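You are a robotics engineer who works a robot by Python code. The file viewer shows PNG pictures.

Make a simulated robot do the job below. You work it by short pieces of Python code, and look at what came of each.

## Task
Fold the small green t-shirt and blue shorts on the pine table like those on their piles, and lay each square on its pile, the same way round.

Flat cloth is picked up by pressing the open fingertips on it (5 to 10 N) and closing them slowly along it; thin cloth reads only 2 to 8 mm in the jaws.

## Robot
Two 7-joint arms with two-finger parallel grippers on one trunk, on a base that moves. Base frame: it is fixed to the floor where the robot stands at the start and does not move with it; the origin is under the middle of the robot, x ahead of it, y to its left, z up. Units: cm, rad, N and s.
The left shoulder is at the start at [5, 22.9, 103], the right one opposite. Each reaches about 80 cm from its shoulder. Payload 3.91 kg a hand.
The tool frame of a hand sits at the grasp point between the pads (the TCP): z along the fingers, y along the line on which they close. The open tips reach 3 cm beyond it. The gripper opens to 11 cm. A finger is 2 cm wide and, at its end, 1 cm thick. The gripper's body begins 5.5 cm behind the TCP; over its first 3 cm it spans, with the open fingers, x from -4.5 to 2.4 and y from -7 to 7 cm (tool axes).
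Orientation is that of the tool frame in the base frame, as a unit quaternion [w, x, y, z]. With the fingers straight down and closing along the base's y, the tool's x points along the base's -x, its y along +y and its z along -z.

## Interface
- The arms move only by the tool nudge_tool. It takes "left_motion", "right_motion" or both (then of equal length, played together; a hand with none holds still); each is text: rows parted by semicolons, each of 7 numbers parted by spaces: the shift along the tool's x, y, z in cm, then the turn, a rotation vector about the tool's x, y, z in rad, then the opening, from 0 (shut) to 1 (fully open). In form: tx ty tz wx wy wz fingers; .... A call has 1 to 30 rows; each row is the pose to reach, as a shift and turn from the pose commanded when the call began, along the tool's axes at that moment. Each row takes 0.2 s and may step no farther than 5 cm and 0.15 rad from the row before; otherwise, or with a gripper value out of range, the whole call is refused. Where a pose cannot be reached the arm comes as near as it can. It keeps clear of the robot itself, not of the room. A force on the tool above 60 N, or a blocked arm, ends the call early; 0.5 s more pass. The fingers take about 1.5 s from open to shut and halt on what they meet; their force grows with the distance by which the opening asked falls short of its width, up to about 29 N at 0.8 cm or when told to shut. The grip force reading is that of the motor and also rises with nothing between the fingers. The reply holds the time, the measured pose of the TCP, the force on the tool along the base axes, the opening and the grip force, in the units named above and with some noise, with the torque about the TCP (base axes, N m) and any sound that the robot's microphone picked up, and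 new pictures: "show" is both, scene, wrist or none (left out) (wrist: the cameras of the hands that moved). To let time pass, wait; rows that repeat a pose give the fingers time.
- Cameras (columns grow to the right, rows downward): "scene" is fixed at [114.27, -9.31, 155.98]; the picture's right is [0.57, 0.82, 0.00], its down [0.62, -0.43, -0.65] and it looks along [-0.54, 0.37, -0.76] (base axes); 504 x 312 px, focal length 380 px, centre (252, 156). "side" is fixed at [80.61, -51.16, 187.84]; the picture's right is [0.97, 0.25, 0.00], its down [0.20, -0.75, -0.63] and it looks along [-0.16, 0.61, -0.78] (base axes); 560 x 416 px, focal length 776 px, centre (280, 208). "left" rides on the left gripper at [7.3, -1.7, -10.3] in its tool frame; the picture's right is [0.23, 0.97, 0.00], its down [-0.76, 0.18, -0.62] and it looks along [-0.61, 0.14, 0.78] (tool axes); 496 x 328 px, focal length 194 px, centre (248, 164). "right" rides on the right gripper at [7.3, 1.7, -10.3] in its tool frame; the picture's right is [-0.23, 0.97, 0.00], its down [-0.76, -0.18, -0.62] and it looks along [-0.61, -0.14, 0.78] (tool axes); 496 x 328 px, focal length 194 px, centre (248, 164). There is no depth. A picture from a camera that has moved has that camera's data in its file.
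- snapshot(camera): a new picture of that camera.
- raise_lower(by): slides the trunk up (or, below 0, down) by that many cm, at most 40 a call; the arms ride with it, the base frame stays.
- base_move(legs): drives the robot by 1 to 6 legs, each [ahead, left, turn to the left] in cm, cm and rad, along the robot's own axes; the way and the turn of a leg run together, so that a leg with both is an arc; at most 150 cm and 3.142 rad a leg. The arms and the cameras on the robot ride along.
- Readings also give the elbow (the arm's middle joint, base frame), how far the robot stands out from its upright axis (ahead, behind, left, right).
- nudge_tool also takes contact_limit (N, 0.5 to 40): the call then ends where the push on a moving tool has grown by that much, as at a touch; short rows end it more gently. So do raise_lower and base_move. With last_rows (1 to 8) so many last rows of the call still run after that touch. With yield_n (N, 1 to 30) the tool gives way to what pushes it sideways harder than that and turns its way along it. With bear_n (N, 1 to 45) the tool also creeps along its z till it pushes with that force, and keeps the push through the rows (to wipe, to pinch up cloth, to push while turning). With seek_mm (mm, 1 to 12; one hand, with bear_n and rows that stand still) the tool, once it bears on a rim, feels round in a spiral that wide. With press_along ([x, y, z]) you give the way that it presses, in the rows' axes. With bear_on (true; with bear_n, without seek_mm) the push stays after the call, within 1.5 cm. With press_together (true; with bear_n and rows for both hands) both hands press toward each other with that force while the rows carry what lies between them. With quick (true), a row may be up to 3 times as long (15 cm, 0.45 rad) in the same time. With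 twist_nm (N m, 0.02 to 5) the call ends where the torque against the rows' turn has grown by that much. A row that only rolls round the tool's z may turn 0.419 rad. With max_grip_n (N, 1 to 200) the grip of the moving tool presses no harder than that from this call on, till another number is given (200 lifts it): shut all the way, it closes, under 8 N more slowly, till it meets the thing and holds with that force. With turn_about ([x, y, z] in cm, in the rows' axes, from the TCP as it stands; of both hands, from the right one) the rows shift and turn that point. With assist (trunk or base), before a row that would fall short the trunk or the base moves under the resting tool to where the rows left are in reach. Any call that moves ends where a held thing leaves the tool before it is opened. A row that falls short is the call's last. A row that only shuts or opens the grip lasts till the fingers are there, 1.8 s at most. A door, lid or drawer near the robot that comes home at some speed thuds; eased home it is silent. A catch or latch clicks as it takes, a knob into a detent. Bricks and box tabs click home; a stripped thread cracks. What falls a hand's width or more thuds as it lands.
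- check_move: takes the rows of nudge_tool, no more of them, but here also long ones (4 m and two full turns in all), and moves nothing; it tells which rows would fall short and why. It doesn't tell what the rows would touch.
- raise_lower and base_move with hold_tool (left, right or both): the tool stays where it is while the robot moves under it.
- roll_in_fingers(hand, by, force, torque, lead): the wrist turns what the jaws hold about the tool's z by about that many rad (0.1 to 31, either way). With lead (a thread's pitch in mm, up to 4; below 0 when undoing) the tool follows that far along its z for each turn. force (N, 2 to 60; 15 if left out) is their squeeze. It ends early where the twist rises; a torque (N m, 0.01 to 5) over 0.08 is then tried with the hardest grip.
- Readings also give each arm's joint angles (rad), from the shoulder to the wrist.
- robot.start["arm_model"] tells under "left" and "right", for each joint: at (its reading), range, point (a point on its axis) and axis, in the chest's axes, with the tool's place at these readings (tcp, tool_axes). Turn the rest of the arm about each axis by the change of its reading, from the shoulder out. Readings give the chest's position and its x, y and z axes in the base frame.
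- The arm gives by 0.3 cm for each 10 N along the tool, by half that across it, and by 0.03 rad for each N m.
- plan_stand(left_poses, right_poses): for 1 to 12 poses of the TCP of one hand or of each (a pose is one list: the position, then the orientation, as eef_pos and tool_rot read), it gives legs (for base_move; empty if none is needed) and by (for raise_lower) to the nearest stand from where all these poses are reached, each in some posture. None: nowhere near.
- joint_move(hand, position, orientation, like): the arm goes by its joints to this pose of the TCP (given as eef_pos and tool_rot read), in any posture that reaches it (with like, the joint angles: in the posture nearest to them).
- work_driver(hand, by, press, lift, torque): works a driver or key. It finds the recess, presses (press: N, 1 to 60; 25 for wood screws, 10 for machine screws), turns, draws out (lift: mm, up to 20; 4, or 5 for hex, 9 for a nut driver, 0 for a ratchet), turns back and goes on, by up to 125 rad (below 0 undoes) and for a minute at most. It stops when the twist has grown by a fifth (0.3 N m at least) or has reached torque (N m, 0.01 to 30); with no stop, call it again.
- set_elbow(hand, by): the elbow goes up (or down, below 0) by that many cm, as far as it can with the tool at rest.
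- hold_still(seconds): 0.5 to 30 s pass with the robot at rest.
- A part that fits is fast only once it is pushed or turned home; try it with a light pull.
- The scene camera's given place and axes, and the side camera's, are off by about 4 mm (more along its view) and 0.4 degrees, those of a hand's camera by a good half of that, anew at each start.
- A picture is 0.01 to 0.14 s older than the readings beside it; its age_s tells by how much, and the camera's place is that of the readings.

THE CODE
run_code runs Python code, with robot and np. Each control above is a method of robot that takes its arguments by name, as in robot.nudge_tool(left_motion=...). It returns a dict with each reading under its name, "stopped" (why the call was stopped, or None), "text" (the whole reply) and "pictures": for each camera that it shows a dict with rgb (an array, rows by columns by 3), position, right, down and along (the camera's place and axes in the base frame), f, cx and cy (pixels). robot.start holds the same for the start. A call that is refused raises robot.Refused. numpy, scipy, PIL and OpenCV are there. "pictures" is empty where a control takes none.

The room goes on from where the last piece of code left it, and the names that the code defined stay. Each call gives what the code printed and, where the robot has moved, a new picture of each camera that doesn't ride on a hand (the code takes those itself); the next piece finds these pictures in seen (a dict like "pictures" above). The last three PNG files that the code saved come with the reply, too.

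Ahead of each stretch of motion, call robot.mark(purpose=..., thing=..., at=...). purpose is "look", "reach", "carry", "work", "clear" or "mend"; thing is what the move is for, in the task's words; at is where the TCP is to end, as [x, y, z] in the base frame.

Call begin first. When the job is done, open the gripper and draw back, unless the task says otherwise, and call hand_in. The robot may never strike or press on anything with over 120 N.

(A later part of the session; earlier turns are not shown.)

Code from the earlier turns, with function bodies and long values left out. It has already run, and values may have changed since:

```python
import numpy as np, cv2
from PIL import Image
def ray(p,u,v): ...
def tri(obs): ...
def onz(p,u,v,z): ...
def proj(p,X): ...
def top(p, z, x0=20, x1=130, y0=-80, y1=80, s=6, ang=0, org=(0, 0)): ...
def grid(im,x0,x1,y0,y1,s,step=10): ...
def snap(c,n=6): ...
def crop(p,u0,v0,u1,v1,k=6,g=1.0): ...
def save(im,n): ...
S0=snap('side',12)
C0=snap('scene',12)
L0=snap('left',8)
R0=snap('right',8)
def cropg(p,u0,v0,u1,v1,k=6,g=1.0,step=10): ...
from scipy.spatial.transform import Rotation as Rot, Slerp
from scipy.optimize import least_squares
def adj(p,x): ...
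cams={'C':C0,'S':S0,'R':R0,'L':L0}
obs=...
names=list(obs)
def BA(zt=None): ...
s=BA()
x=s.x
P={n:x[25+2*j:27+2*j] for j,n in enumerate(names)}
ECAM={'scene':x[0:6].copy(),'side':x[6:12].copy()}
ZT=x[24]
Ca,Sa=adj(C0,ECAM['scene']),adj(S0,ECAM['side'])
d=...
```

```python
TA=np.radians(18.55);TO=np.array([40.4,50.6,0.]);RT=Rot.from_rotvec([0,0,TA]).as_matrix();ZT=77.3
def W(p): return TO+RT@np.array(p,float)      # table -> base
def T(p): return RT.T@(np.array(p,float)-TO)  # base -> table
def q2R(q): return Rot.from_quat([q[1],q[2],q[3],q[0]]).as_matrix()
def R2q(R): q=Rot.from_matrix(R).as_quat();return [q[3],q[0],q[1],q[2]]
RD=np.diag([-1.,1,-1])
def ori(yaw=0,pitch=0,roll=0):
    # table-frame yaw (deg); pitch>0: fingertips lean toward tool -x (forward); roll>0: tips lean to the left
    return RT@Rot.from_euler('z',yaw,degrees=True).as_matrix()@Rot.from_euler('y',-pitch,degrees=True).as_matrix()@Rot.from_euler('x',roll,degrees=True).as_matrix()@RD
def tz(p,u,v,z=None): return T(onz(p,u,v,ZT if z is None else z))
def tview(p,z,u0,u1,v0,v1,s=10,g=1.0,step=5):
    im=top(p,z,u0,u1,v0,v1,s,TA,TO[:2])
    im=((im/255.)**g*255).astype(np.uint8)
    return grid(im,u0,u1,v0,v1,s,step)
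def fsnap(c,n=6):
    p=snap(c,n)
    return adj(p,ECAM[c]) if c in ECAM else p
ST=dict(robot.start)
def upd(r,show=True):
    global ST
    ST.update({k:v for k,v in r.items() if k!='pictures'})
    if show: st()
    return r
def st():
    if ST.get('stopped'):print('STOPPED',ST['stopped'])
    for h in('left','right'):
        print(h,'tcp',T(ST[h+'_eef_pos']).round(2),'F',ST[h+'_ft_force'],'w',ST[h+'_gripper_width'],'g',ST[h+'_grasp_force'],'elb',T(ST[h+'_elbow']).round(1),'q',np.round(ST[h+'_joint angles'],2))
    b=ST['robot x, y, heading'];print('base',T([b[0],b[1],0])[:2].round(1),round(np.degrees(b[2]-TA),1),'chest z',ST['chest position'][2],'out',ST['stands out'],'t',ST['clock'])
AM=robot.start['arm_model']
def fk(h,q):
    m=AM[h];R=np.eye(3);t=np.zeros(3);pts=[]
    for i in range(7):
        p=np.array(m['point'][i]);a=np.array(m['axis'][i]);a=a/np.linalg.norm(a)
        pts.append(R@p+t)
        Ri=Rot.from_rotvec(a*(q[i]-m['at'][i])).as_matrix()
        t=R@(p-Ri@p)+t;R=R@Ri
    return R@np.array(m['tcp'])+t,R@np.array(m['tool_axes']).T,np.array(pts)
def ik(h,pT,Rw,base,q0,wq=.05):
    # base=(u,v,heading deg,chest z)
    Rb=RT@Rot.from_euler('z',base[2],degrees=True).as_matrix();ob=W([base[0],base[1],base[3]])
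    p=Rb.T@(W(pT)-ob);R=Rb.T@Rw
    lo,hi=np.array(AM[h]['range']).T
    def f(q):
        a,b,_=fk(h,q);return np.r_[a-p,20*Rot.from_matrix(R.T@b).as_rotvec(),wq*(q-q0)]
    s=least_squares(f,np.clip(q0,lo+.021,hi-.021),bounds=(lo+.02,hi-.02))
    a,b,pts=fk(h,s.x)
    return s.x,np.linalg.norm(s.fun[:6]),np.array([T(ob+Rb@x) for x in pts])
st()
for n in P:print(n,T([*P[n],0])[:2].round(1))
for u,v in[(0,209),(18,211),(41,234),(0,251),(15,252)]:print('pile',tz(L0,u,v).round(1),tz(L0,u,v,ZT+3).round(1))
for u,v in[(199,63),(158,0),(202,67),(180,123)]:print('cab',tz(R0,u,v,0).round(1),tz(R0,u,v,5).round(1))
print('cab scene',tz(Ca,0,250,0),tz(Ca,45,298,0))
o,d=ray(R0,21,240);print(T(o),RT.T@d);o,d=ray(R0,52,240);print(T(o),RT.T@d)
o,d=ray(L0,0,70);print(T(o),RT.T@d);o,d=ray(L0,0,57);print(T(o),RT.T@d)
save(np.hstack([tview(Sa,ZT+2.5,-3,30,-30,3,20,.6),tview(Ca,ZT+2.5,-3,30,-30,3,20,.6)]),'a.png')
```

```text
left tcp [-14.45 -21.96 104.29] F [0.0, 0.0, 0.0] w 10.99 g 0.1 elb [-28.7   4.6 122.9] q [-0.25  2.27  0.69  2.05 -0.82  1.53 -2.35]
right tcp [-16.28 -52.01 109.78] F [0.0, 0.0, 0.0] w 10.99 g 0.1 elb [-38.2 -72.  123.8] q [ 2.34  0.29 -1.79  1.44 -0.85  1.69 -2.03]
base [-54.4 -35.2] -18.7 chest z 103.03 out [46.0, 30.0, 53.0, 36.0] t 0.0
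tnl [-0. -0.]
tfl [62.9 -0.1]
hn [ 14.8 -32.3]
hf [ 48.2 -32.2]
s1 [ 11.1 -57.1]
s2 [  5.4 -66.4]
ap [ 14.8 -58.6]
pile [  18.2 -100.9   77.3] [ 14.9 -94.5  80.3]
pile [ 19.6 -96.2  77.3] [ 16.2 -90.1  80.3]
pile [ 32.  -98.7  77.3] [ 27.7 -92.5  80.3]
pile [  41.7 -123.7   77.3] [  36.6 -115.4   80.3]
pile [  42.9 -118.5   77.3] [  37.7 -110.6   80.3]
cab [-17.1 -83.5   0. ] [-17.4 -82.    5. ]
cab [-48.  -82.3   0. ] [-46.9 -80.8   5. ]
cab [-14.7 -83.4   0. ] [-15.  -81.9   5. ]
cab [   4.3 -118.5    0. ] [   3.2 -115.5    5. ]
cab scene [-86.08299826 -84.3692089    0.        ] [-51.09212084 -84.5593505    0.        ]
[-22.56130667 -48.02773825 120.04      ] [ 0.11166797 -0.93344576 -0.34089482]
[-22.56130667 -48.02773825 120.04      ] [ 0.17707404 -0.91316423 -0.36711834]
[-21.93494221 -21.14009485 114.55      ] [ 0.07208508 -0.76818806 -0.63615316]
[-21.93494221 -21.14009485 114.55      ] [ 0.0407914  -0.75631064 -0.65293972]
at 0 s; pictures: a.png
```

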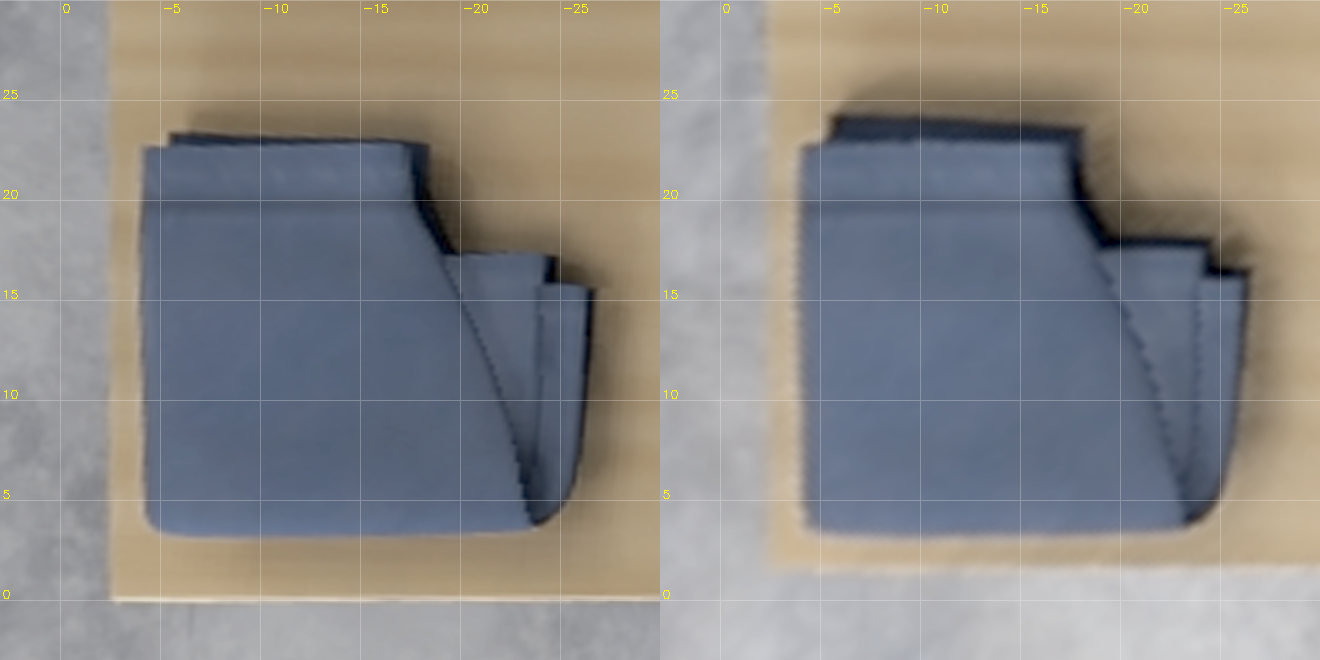

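```python
print('knee',tri([(Ca,255/3,610/3),(Sa,230/3,1040/3)]))
def f(x):
    return np.r_[proj(Ca,[x[0],-x[1],x[2]])-np.array([68,255])/3,proj(Ca,[x[0],x[1],x[2]])-np.array([350,190])/3,(x[0])*.2]
s=least_squares(f,[0,15,75]);print(s.x,s.fun)
print('ring front',onz(Ca,225/3,278/3,s.x[2]),'toe',onz(Ca,318/3,700/3,2))
im=crop(C0,0,0,200,240,5,.5).copy()
for z in (s.x[2],88,103):
  for r in (10,15):
    pts=proj(Ca,[[r*np.cos(a),r*np.sin(a),z] for a in np.linspace(-1.6,1.6,30)])*5
    cv2.polylines(im,[pts.astype(np.int32)],False,(255,255,0) if r==10 else (255,0,0),1)
save(im,'a.png')
qL=np.array(ST['left_joint angles']);qR=np.array(ST['right_joint angles'])
for base in [(-20,-46,0,103),(-17,-46,0,103)]:
  print(base)
  for h,q,p,o in [('right',qR,(15,-70,80.3),ori()),('right',qR,(46,-72,80.3),ori(0,20)),('right',qR,(54,-64,80.3),ori(0,35)),('left',qL,(46,-35,80.3),ori(0,20)),('left',qL,(17,-35,80.3),ori()),
                ('right',qR,(28,-104,84),ori(-40,20)),('right',qR,(15,-90,105),ori(-45,10)),('left',qL,(50,-15,82),ori(0,30))]:
    qq,e,pts=ik(h,p,o,base,q);print(h,p,round(e,2),qq.round(2),'elbow',pts[3].round(0))
```

```text
knee (array([41.96, -8.94, 80.79]), array([7.89, 7.89]))
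[-5.72783347 15.14467281 78.03079662] [ 1.85406218  4.11937905 -1.09514739 -4.89946158 -1.14556669]
ring front [ 4.96860516 -2.30083182 78.03079662] toe [  5.27019356 -14.57386358   2.        ]
(-20, -46, 0, 103)
right (15, -70, 80.3) 0.0 [ 2.02  1.03 -2.23  2.24 -1.55  1.23 -2.01] elbow [  1. -95. 109.]
right (46, -72, 80.3) 0.0 [ 1.75  0.51 -2.13  1.05 -1.36  0.94 -2.62] elbow [ 13. -82. 107.]
right (54, -64, 80.3) 0.0 [ 1.64  0.2  -2.16  0.69 -1.41  0.72 -2.56] elbow [ 16. -73. 104.]
left (46, -35, 80.3) 11.28 [-1.13  2.55  0.84  1.61 -1.55  0.62 -2.14] elbow [ 10.  -7. 113.]
left (17, -35, 80.3) 1.56 [-1.13  2.55  0.96  2.13 -1.43  1.05 -1.76] elbow [ 10.  -7. 113.]
right (28, -104, 84) 0.0 [ 2.07  1.33 -2.23  1.41 -1.68  1.16 -2.35] elbow [ -7. -99. 106.]
right (15, -90, 105) 0.0 [ 2.77  1.38 -2.2   1.88 -1.38  1.99 -1.92] elbow [-11. -99. 109.]
left (50, -15, 82) 4.47 [-1.13  2.55  0.6   1.26 -1.24  0.49 -2.61] elbow [  9.  -7. 113.]
(-17, -46, 0, 103)
right (15, -70, 80.3) 0.0 [ 2.02  1.09 -2.23  2.35 -1.6   1.25 -1.95] elbow [  3. -96. 109.]
right (46, -72, 80.3) 0.0 [ 1.8   0.59 -2.16  1.25 -1.44  0.92 -2.5 ] elbow [ 14. -85. 108.]
right (54, -64, 80.3) 0.0 [ 1.72  0.31 -2.2   0.97 -1.57  0.7  -2.33] elbow [ 18. -77. 106.]
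left (46, -35, 80.3) 9.56 [-1.13  2.55  0.85  1.66 -1.58  0.66 -2.09] elbow [ 13.  -7. 113.]
left (17, -35, 80.3) 1.13 [-1.13  2.55  0.98  2.22 -1.47  1.06 -1.65] elbow [ 13.  -7. 113.]
right (28, -104, 84) 0.0 [ 2.07  1.46 -2.16  1.53 -1.76  1.23 -2.33] elbow [  -7. -100.  105.]
right (15, -90, 105) 1.71 [ 2.95  1.42 -2.35  1.94 -1.36  1.99 -1.89] elbow [ -9. -99. 109.]
left (50, -15, 82) 2.15 [-1.13  2.55  0.6   1.29 -1.27  0.53 -2.57] elbow [ 12.  -7. 113.]
at 0 s; pictures: a.png
```

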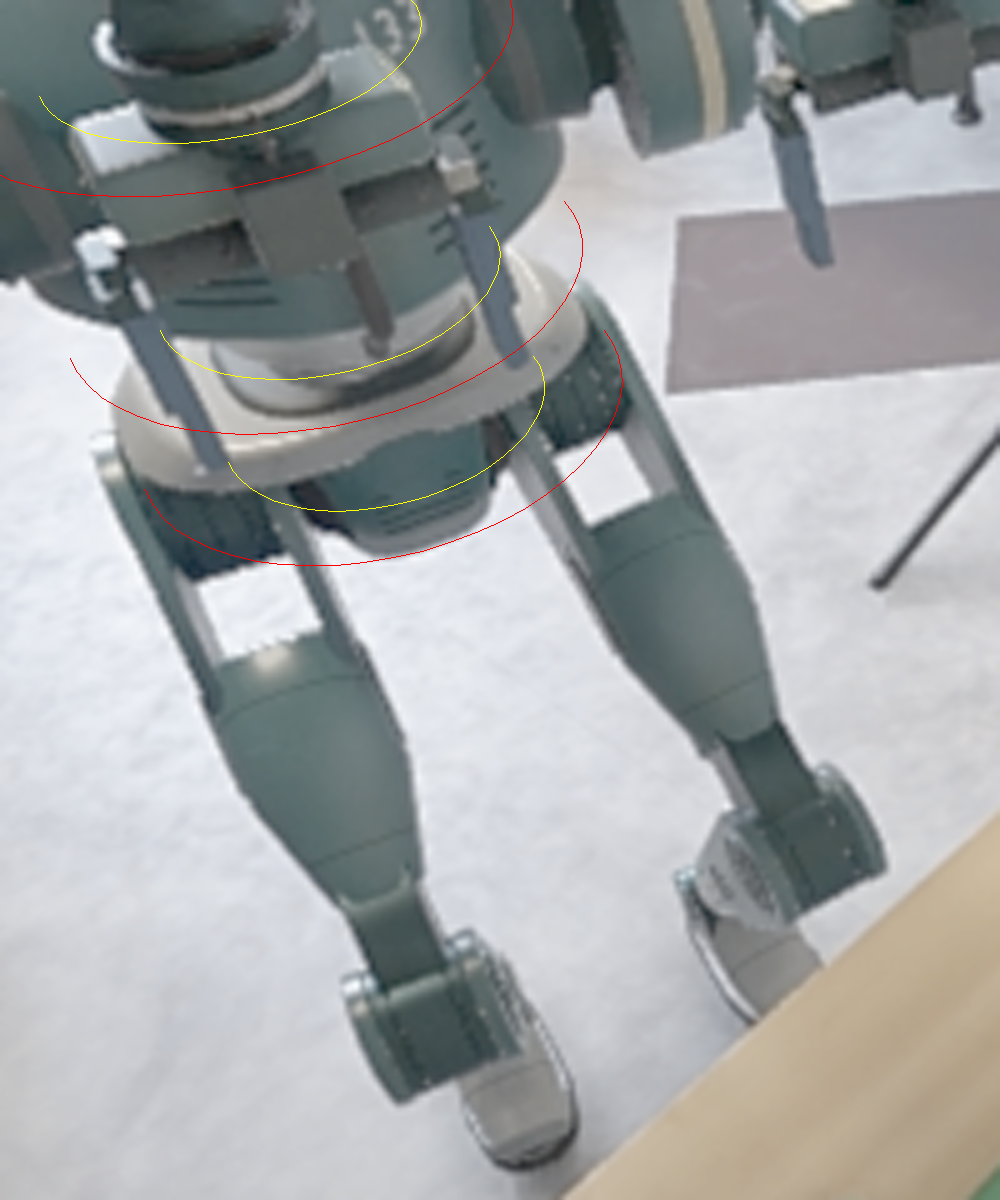

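```python
from scipy.interpolate import PchipInterpolator, CubicSpline
def basepose():
    b=ST['robot x, y, heading'];p=T([b[0],b[1],0]);return np.array([p[0],p[1],np.degrees(b[2]-TA),ST['chest position'][2]])
def leg(a,b):
    th=np.radians(b[2]-a[2]);h=np.radians(a[2])
    d=np.array([[np.cos(h),np.sin(h)],[-np.sin(h),np.cos(h)]])@(np.array(b[:2])-a[:2])
    if abs(th)>1e-3:
        V=np.array([[np.sin(th),-(1-np.cos(th))],[1-np.cos(th),np.sin(th)]])/th;d=np.linalg.solve(V,d)
    return [round(float(d[0]),2),round(float(d[1]),2),round(float(th),4)]
def mark(purpose,thing,pT): robot.mark(purpose=purpose,thing=thing,at=[round(float(x),1) for x in W(pT)])
print('tripod',tz(Ca,235,42,15),'knee',tri([(Ca,490/3,500/3),(Sa,230/3,1040/3)]))
a=basepose();m=np.array([-36,-40,0.]);e=np.array([-16,-45,0.])
legs=[leg(a,m),leg(m,e)];print(legs)
mark('reach','green t-shirt',(25.5,-49,109.8))
r=upd(robot.base_move(legs=legs));print(r['text'])
L1=snap('left');R1=snap('right')
save(np.vstack([crop(L1,0,0,496,240,2),crop(R1,0,0,496,240,2)]),'a.png')
```

```text
tripod [-93.08982828  91.36577493  15.        ] knee (array([18.41, 15.1 , 42.33]), array([0.41, 0.41]))
[[18.97, -1.77, 0.3258], [20.0, -5.0, 0.0]]
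left tcp [ 17.69 -20.53 104.29] F [-0.1, -0.1, -0.1] w 10.99 g 0.0 elb [ -4.1   0.3 123. ] q [-0.25  2.27  0.69  2.05 -0.82  1.53 -2.35]
right tcp [ 25.19 -49.69 109.76] F [0.1, 0.1, -0.2] w 10.99 g 0.0 elb [ 10.4 -75.4 123.8] q [ 2.34  0.29 -1.79  1.44 -0.85  1.69 -2.03]
base [-16.2 -45.2] -0.7 chest z 103.06 out [46.0, 30.0, 53.0, 36.0] t 3.0
clock: 3.0
left_eef_pos: [63.7, 36.76, 104.29]
left_tool_rot: [0.001, -0.155, 0.988, -0.003]
left_ft_force: [-0.1, -0.1, -0.1]
left_wrist_torque: [0.01, -0.02, 0.0]
left_gripper_width: 10.99
left_grasp_force: 0.0
left_joint angles: [-0.25, 2.271, 0.691, 2.047, -0.815, 1.531, -2.346]
left_elbow: [36.4, 49.6, 123.01]
right_eef_pos: [80.09, 11.51, 109.76]
right_tool_rot: [-0.001, -0.155, 0.988, 0.001]
right_ft_force: [0.1, 0.1, -0.2]
right_wrist_torque: [-0.01, 0.01, 0.0]
right_gripper_width: 10.99
right_grasp_force: 0.0
right_joint angles: [2.339, 0.286, -1.792, 1.438, -0.846, 1.693, -2.028]
right_elbow: [74.3, -17.6, 123.81]
trunk travel left (down, up): [-25.0, 25.3]
robot x, y, heading: [39.38, 2.63, 0.311]
stands out: [46.0, 30.0, 53.0, 36.0]
chest position: [39.4, 2.42, 103.06]
chest axes: [[0.9515, 0.3077, -0.0003], [-0.3077, 0.9515, 0.0001], [0.0003, 0.0, 1.0]]
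at 3 s; pictures: scene, side, a.png
```

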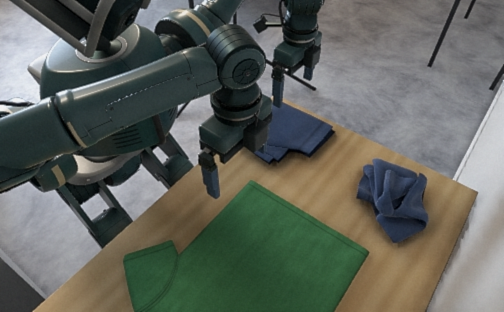

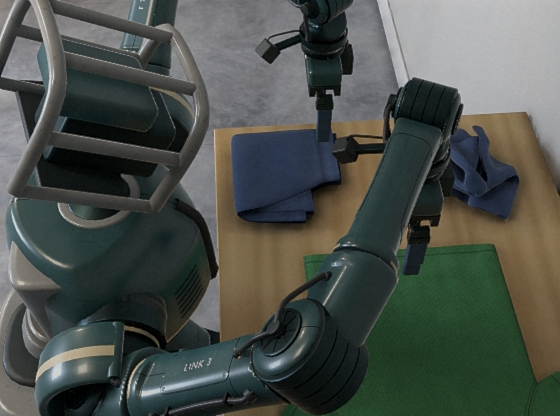

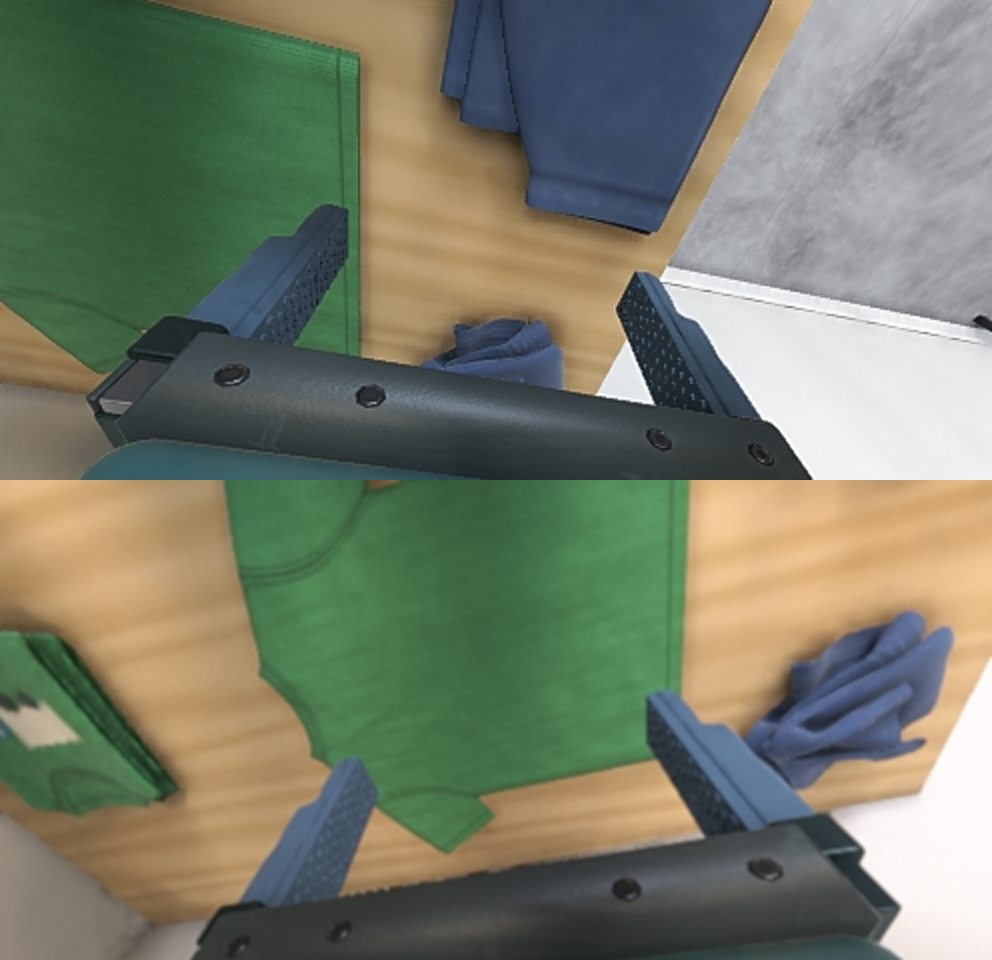

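```python
R1=snap('right',14);L1=snap('left',6)
save(tview(R1,ZT+.2,0,66,-128,-25,12,.8),'a.png')
save(crop(R1,0,60,110,185,9,.8),'b.png')
save(np.hstack([tview(L1,ZT+.2,8,64,-75,3,10,.8),tview(L1,ZT+2.5,8,30,-30,3,25.46,.7)[:560]]),'c.png')
```

```text
at 3 s; pictures: a.png, b.png, c.png
```

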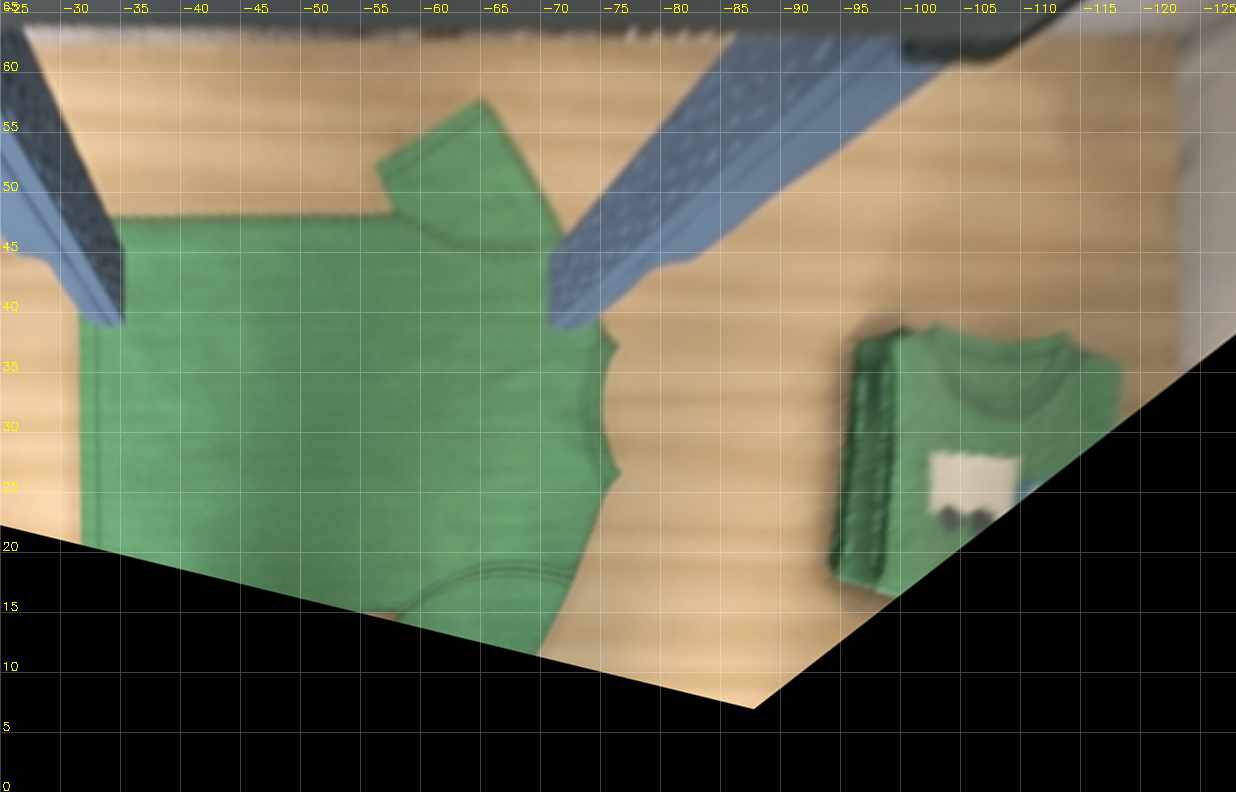

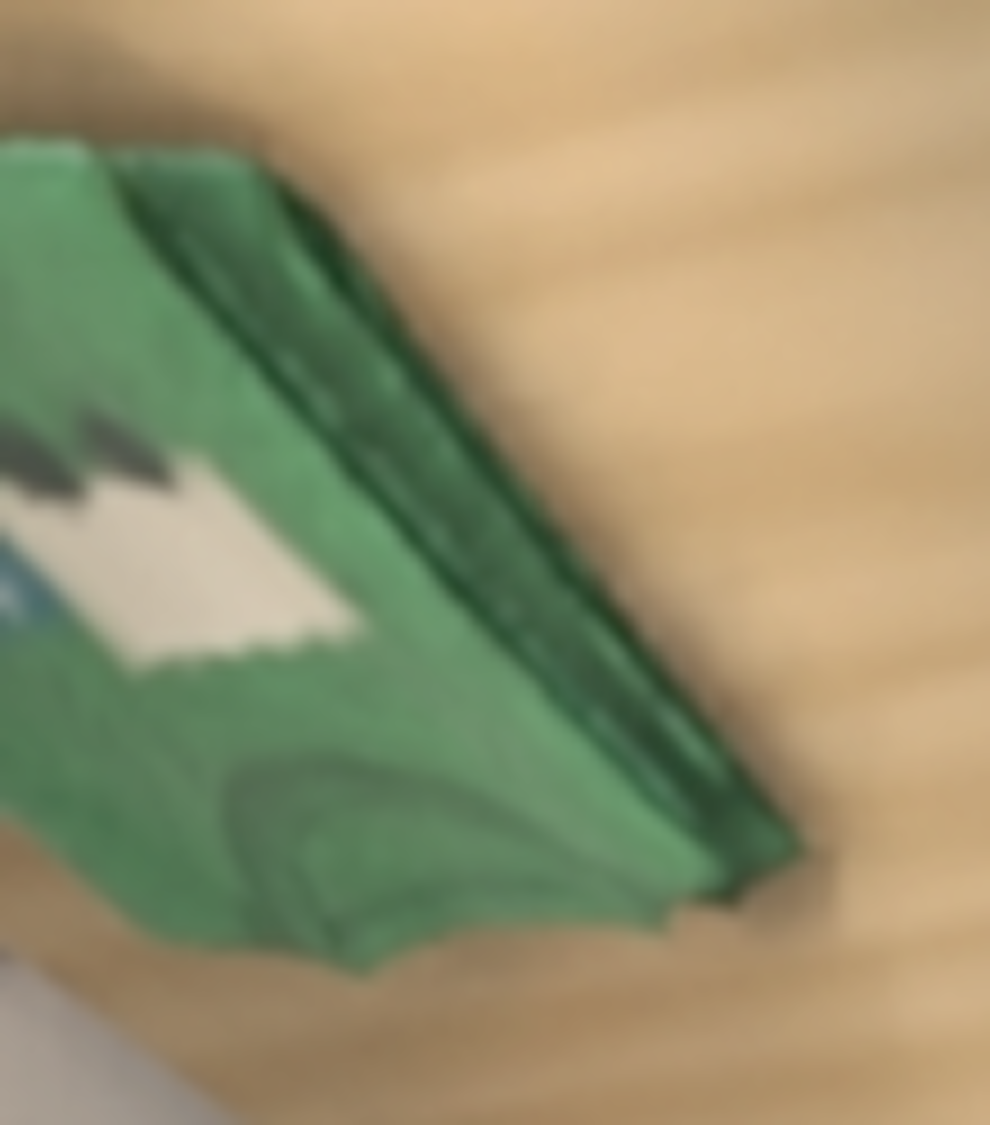

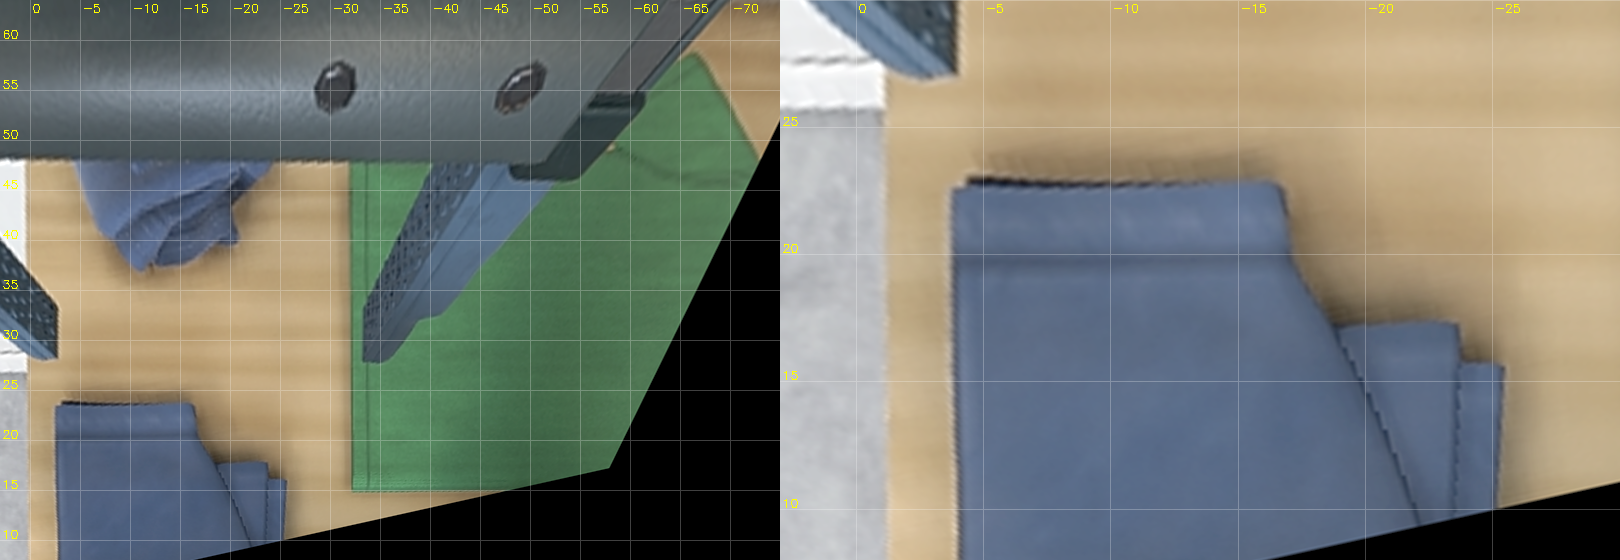

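```python
def tip2tcp(tip,R):
    # TCP (table frame) that puts the fingertips' middle at tip
    return np.array(tip,float)-3*(RT.T@R[:,2])
bp=basepose();print(bp)
qL=np.array(ST['left_joint angles']);qR=np.array(ST['right_joint angles'])
def chain(h,poses,q,base=None,pr=True):
    base=basepose() if base is None else base
    out=[]
    for p,o in poses:
        q,e,pts=ik(h,p,o,base,q,wq=.15);out.append(q)
        if pr:print(h,np.round(p,1),'err',round(e,2),q.round(2),'elbow',pts[3].round(0))
    return out
def tp(u,v,dz,*o): R=ori(*o);return tip2tcp((u,v,ZT+dz),R),R
qs=chain('left',[tp(15.8,-35.3,14,0,10),tp(15.8,-35.3,0,0,10),tp(22,-35.3,7,0,-15),tp(28.5,-35.3,1,0,-35),tp(47.2,-35.3,0,0,15),tp(34.5,-35.3,1,0,55),tp(50,-15,4,0,20)],np.array([2.2,.6,-2.0,2.2,-1.2,1.2,-2.]))
chain('right',[(np.array([17,-73,106.]),ori(-5,0)),tp(8,-64.1,8,-31,-5),tp(8,-64.1,0,-31,-5),tp(22,-64.1,13,0,-15),tp(36.3,-64.1,1,30,-25),tp(55,-63.1,0,31,30),tp(27,-63.1,1,-20,50)],qR)
Rb=RT@Rot.from_euler('z',bp[2],degrees=True).as_matrix();ob=W([bp[0],bp[1],bp[3]])
for s in np.linspace(0,1,9):
    a,b,pts=fk('left',qL+(qs[0]-qL)*s);print(T(ob+Rb@a).round(0),(RT.T@Rb@b[:,2]).round(2),T(ob+Rb@pts[3]).round(0))
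```

```text
[-16.22780435 -45.15329075  -0.73101257 103.06      ]
left [ 15.3 -35.3  94.3] err 0.0 [ 2.39  0.59 -1.98  2.32 -1.18  1.22 -1.58] elbow [  8.  -7. 122.]
left [ 15.3 -35.3  80.3] err 0.0 [ 2.04  0.48 -2.19  2.37 -1.73  1.06 -1.27] elbow [ 15. -10. 115.]
left [ 22.8 -35.3  87.2] err 0.0 [ 1.91  0.54 -1.91  1.81 -1.07  1.45 -1.97] elbow [ 16.  -8. 112.]
left [ 30.2 -35.3  80.8] err 0.0 [ 1.62  0.28 -1.91  1.1  -0.94  1.74 -2.37] elbow [ 19. -16. 104.]
left [ 46.4 -35.3  80.2] err 0.0 [ 1.71  0.26 -2.    1.09 -1.47  1.11 -2.3 ] elbow [ 19. -16. 106.]
left [ 32.  -35.3  80. ] err 0.0 [ 1.52  0.59 -1.96  2.15 -2.82  1.43 -1.28] elbow [ 16.  -7. 101.]
left [ 49.  -15.   84.1] err 0.01 [ 1.48  0.69 -1.44  1.11 -1.81  1.29 -2.7 ] elbow [ 14.  -4. 101.]
right [ 17. -73. 106.] err 0.0 [ 2.45  1.09 -1.85  2.   -0.98  1.87 -2.12] elbow [ -1. -95. 115.]
right [  8.2 -64.2  88.3] err 1.08 [ 2.18  1.   -2.02  2.49 -1.2   1.36 -1.25] elbow [  4. -93. 113.]
right [  8.2 -64.2  80.3] err 1.11 [ 1.94  0.97 -2.15  2.49 -1.54  1.22 -1.17] elbow [  6. -93. 109.]
right [ 22.8 -64.1  93.2] err 0.0 [ 1.99  0.77 -1.83  1.83 -1.05  1.67 -2.13] elbow [ 10. -88. 112.]
right [ 37.4 -63.5  81. ] err 0.87 [ 1.49  0.3  -1.58  0.96 -1.57  1.92 -2.98] elbow [ 18. -76. 101.]
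right [ 53.7 -63.9  79.9] err 2.67 [ 1.57  0.46 -1.85  1.04 -1.57  0.78 -2.98] elbow [ 17. -80. 103.]
right [ 24.8 -62.3  80.2] err 0.0 [ 1.28  0.71 -1.72  2.35 -2.77  1.84 -1.22] elbow [ 12. -87.  96.]
[ 18. -20. 104.] [ 0. -0. -1.] [ -4.   0. 123.]
[ 17. -15. 104.] [ 0.11 -0.16 -0.98] [-10.   5. 118.]
[ 17. -13. 102.] [ 0.18 -0.35 -0.92] [-12.   7. 112.]
[ 18. -16. 100.] [ 0.19 -0.52 -0.84] [-10.   9. 105.]
[ 19. -22.  99.] [ 0.13 -0.62 -0.77] [ -5.   8. 102.]
[ 18. -29.  99.] [ 0.03 -0.63 -0.78] [  2.   6. 102.]
[ 16. -35.  98.] [-0.02 -0.52 -0.85] [  7.   3. 106.]
[ 15. -37.  96.] [ 0.03 -0.3  -0.95] [ 10.  -2. 114.]
[ 15. -35.  94.] [ 0.17 -0.   -0.98] [  8.  -7. 122.]
at 3 s; pictures: none, as the robot has not moved
```

```python
OPEN={'left':1.,'right':1.}
def cur(h): return T(ST[h+'_eef_pos']),q2R(np.array(ST[h+'_tool_rot'])/np.linalg.norm(ST[h+'_tool_rot']))
def fmt(h,poses):
    p0,R0_=cur(h);rows=[]
    for p,R,g in poses:
        t=R0_.T@(W(p)-W(p0));w=Rot.from_matrix(R0_.T@R).as_rotvec()
        rows.append(' '.join(f'{x:.3f}' for x in t)+' '+' '.join(f'{x:.4f}' for x in w)+f' {min(1,max(0,g)):.3f}')
    return '; '.join(rows)
def plan(keys,step=4.,rstep=.13,ease=.25,n=None,starts=None):
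    # keys: {hand:[(pos,R,opening),...]} -> {hand:[rows]} along one smooth curve
    K={h:[starts[h] if starts else (*cur(h),OPEN[h])]+list(k) for h,k in keys.items()}
    m=len(next(iter(K.values())))
    seg=np.array([max(max(np.linalg.norm(np.array(k[i+1][0])-k[i][0])/step,Rot.from_matrix(k[i][1].T@k[i+1][1]).magnitude()/rstep,.05) for k in K.values()) for i in range(m-1)])
    s=np.r_[0,np.cumsum(seg)]
    from scipy.spatial.transform import RotationSpline
    fs={}
    for h,k in K.items():
        Pp=np.array([x[0] for x in k],float)
        fp=CubicSpline(s,Pp,bc_type='natural') if m>2 else PchipInterpolator(s,Pp)
        fr=Slerp(s,Rot.from_matrix([x[1] for x in k]))
        fs[h]=(fp,fr,PchipInterpolator(s,[x[2] for x in k]))
    N=n or max(2,int(np.ceil(s[-1]/(1-ease*.6))))
    while True:
        t=(np.arange(N)+.5)/N;vv=np.minimum(1,.25+.75*np.minimum(t,1-t)/max(ease,1e-6));ss=np.cumsum(vv);ss=np.minimum(ss/ss[-1]*s[-1],s[-1])
        out={h:[(f[0](x),f[1](x).as_matrix(),float(f[2](x))) for x in ss] for h,f in fs.items()}
        ok=True
        for h in out:
            L=[K[h][0]]+out[h]
            for a,b in zip(L,L[1:]):
                if np.linalg.norm(a[0]-b[0])>4.85 or Rot.from_matrix(a[1].T@b[1]).magnitude()>.145: ok=False
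        if ok:return out
        N+=1
def run(rows,show=True,**kw):
    N=len(next(iter(rows.values())))
    k=int(np.ceil(N/30));cuts=np.linspace(0,N,k+1).round().astype(int)
    for a,b in zip(cuts,cuts[1:]):
        r=robot.nudge_tool(**{h+'_motion':fmt(h,v[a:b]) for h,v in rows.items()},**kw)
        upd(r,False)
        for h,v in rows.items():OPEN[h]=v[b-1][2]
        if r['stopped']:break
    if show:
        st()
        for h,v in rows.items():
            p,R=cur(h);print(' err',h,(p-v[-1][0]).round(2),round(Rot.from_matrix(R.T@v[-1][1]).magnitude(),3),'rows',N)
        extra=[l for l in r['text'].split('\n') if not any(l.startswith(x) for x in('clock','left_','right_','trunk tr','robot x','stands','chest'))]
        if extra:print(extra)
    return r
def go(keys,step=4.,n=None,ease=.25,**kw): return run(plan(keys,step=step,n=n,ease=ease),**kw)
def chk(rows):
    N=len(next(iter(rows.values())));idx=np.unique(np.linspace(0,N-1,min(N,30)).round().astype(int))
    print(robot.check_move(**{h+'_motion':fmt(h,[v[i] for i in idx]) for h,v in rows.items()})['text'])
mark('reach','green t-shirt',(25.2,-49.7,116.8))
upd(robot.raise_lower(by=7))
rows=plan({'right':[(np.array([23,-75,107.]),ori(-8,0),.35)]})
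chk(rows)
mark('look','t-shirt pile',(23,-75,107))
run(rows)
R2=snap('right',14)
save(crop(R2,0,0,496,240,3,.9),'a.png')
save(tview(R2,ZT+2.8,5,45,-120,-85,25,.8),'b.png')
```

```text
left tcp [ 17.71 -20.54 111.22] F [0.3, 0.3, -0.3] w 10.99 g 0.0 elb [ -4.    0.3 130. ] q [-0.25  2.27  0.69  2.05 -0.82  1.53 -2.34]
right tcp [ 25.27 -49.71 116.67] F [-0.2, 0.2, 0.0] w 10.99 g 0.1 elb [ 10.5 -75.5 130.8] q [ 2.34  0.29 -1.79  1.44 -0.85  1.69 -2.03]
base [-16.6 -45.2] -0.7 chest z 110.07 out [46.0, 30.0, 53.0, 36.0] t 4.4
every row is in reach
left tcp [ 17.69 -20.55 111.27] F [0.1, 0.1, -0.2] w 10.99 g 0.1 elb [ -4.1   0.3 130. ] q [-0.25  2.27  0.69  2.05 -0.82  1.53 -2.35]
right tcp [ 22.97 -75.06 107.11] F [-0.1, 0.1, -0.2] w 3.8 g 0.1 elb [  0.6 -94.6 121.2] q [ 2.35  1.06 -2.    1.91 -1.14  1.7  -2.22]
base [-16.6 -45.2] -0.7 chest z 110.06 out [44.0, 30.0, 53.0, 56.0] t 6.6
 err right [-0.03 -0.06  0.11] 0.005 rows 8
["right joints allow a turn about the tool's z of: [5.236, -0.698]"]
at 7 s; pictures: scene, side, a.png, b.png
```

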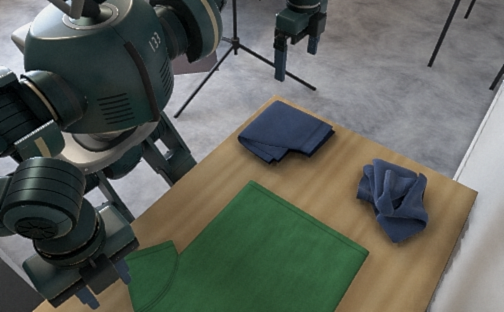

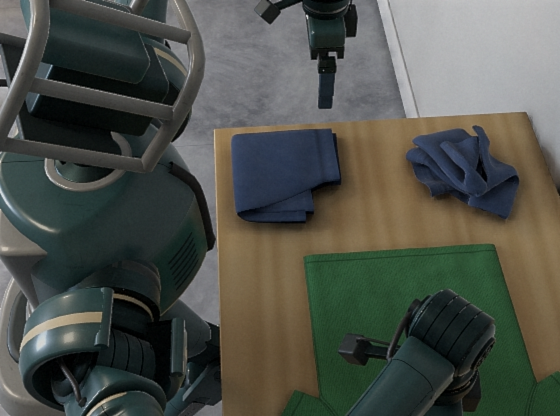

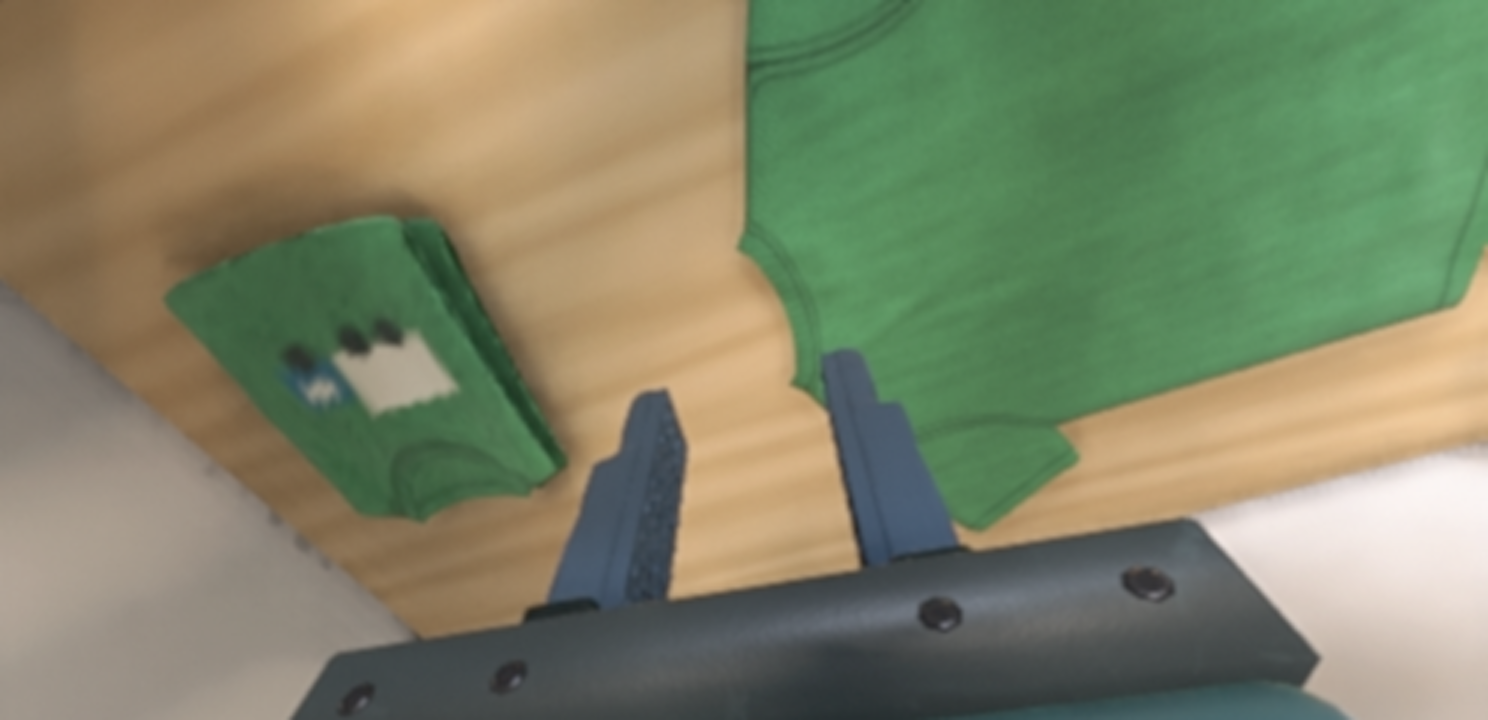

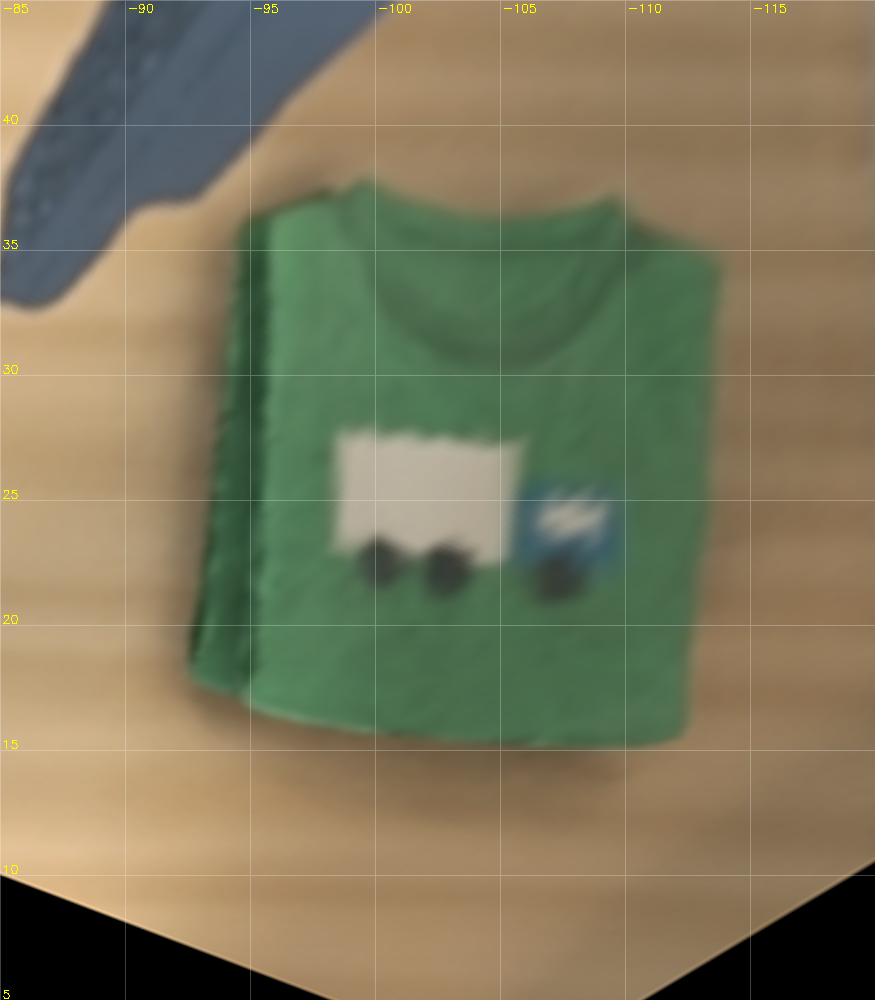

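```python
for a,b in [((40.6,130.0),(459,386)),((14.4,134.2),(375,416)),((74.2,163.1),(530,494)),((40.2,168.3),(422,521)),((89.3,154.6),(567,463)),((27.5,77),(438,221)),((10,76.3),(400,218))]:
    X,res=tri([(R1,*a),(R2,b[0]/3,b[1]/3)]);print(T(X).round(2),res)
for b in [(738,246),(791,383),(978,530),(1079,456),(1058,422),(1461,303),(748,70)]: print(tz(R2,b[0]/3,b[1]/3,ZT+.2).round(1))
save(crop(R2,45,60,200,185,8,.8),'a.png')
```

```text
[ 27.2  -97.45  81.49] [0.17 0.17]
[  26.97 -104.86   81.06] [0.03 0.03]
[ 37.57 -99.09  80.29] [0.02 0.02]
[  36.97 -109.49   80.09] [0.05 0.05]
[ 37.31 -96.15  77.8 ] [0.04 0.04]
[ 17.88 -93.29  78.66] [0.13 0.13]
[ 16.93 -94.19  80.67] [0.05 0.05]
[ 26.3 -76.6  77.5]
[ 37.  -76.4  77.5]
[ 57.5 -64.9  77.5]
[ 52.  -56.1  77.5]
[ 47.9 -57.6  77.5]
[ 47.7 -30.9  77.5]
[ 17.8 -72.7  77.5]
at 7 s; pictures: a.png
```

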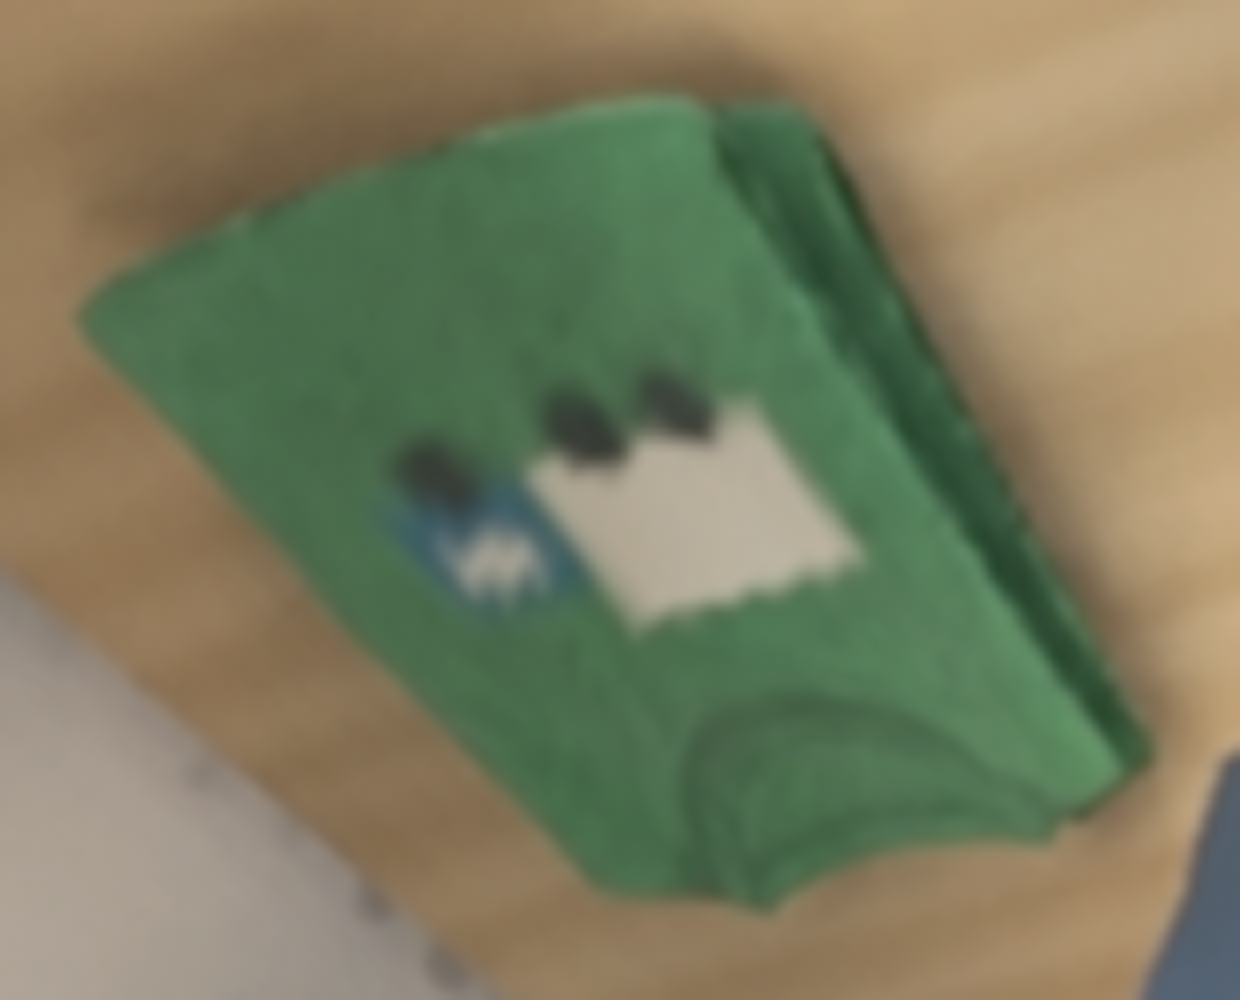

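```python
pL,RL=tp(15.7,-35.2,13,0,10)
q=chain('left',[(pL,RL)],np.array([2.2,.6,-2.0,2.2,-1.2,1.2,-1.6]))[0]
mark('reach','green t-shirt',pL)
r=upd(robot.joint_move(hand='left',position=[float(x) for x in W(pL)],orientation=[float(x) for x in R2q(RL)],like=[float(x) for x in q]))
L2=snap('left',3)
rows=plan({'left':[(*tp(15.7,-35.2,8,0,10),.45),(*tp(15.7,-35.2,2,0,10),.35)],'right':[(*tp(10.5,-65.5,10,-25,-5),.35),(*tp(8.0,-63.9,2,-31,-5),.35)]})
chk(rows)
mark('reach','green t-shirt',rows['right'][-1][0])
run(rows)
L3=snap('left',3);R3=snap('right',6)
save(np.vstack([crop(L3,0,0,496,220,2),crop(R3,0,0,496,220,2)]),'a.png')
save(np.hstack([tview(L3,ZT+.2,3,25,-45,-25,25,.8),tview(R3,ZT+.2,0,22,-75,-53,25,.8)]),'b.png')
```

```text
left [ 15.2 -35.2  93.3] err 0.0 [ 2.17  0.55 -2.07  2.37 -1.49  1.13 -1.41] elbow [ 12.  -8. 125.]
Traceback (most recent call last):
  File "code14", line 5, in <module>
    r=upd(robot.joint_move(hand='left',position=[float(x) for x in W(pL)],orientation=[float(x) for x in R2q(RL)],like=[float(x) for x in q]))
          ~~~~~~~~~~~~~~~~^^^^^^^^^^^^^^^^^^^^^^^^^^^^^^^^^^^^^^^^^^^^^^^^^^^^^^^^^^^^^^^^^^^^^^^^^^^^^^^^^^^^^^^^^^^^^^^^^^^^^^^^^^^^^^^^^^^
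Refused: it found no way there; nothing moved
at 7 s; pictures: scene, side
```

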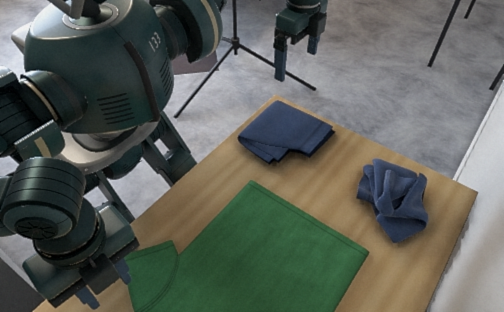

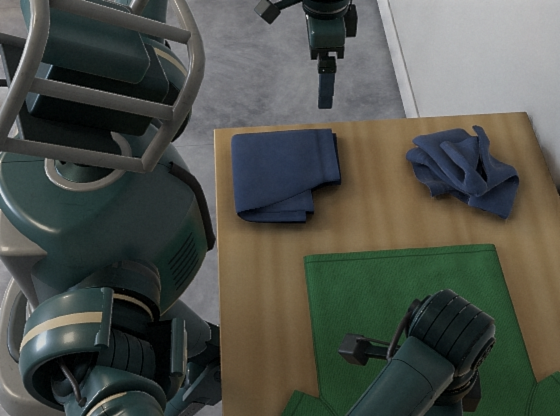

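```python
for h,ps in [('left',[tp(15.7,-35.2,13,0,10),tp(15.7,-35.2,0,0,10)]),('left',[tp(15.7,-35.2,13,0,0),tp(15.7,-35.2,0,0,0)]),('left',[tp(15.7,-35.2,13,0,-10),tp(15.7,-35.2,0,0,-10)]),('right',[tp(8,-63.9,10,-31,-5),tp(8,-63.9,0,-31,-5)]),('right',[tp(8,-63.9,10,-31,-15),tp(8,-63.9,0,-31,-15)])]:
    print(h,robot.check_move(**{h+'_motion':fmt(h,[(p,R,.35) for p,R in ps])})['text'])
```

```text
left left hand would fall short: row 2 (row 2: joint 1, 2 at its end (1 is at the shoulder); short by 9.7 cm and 0.0 rad; another posture of the arm reaches the last pose; with assist the robot looks for a place from which the rows are in reach)
left left hand would fall short: row 2 (row 2: joint 1, 2 at its end (1 is at the shoulder); short by 9.3 cm and 0.0 rad; another posture of the arm reaches the last pose; with assist the robot looks for a place from which the rows are in reach)
left left hand would fall short: row 2 (row 2: joint 1, 2 at its end (1 is at the shoulder); short by 10.7 cm and 0.0 rad; another posture of the arm reaches the last pose; with assist the robot looks for a place from which the rows are in reach)
right right hand would fall short: row 1, 2 (row 1: joint 4 at its end (1 is at the shoulder); short by 2.4 cm and 0.035 rad; another posture of the arm reaches the last pose; with assist the robot looks for a place from which the rows are in reach)
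right every row is in reach
at 7 s; pictures: scene, side
```

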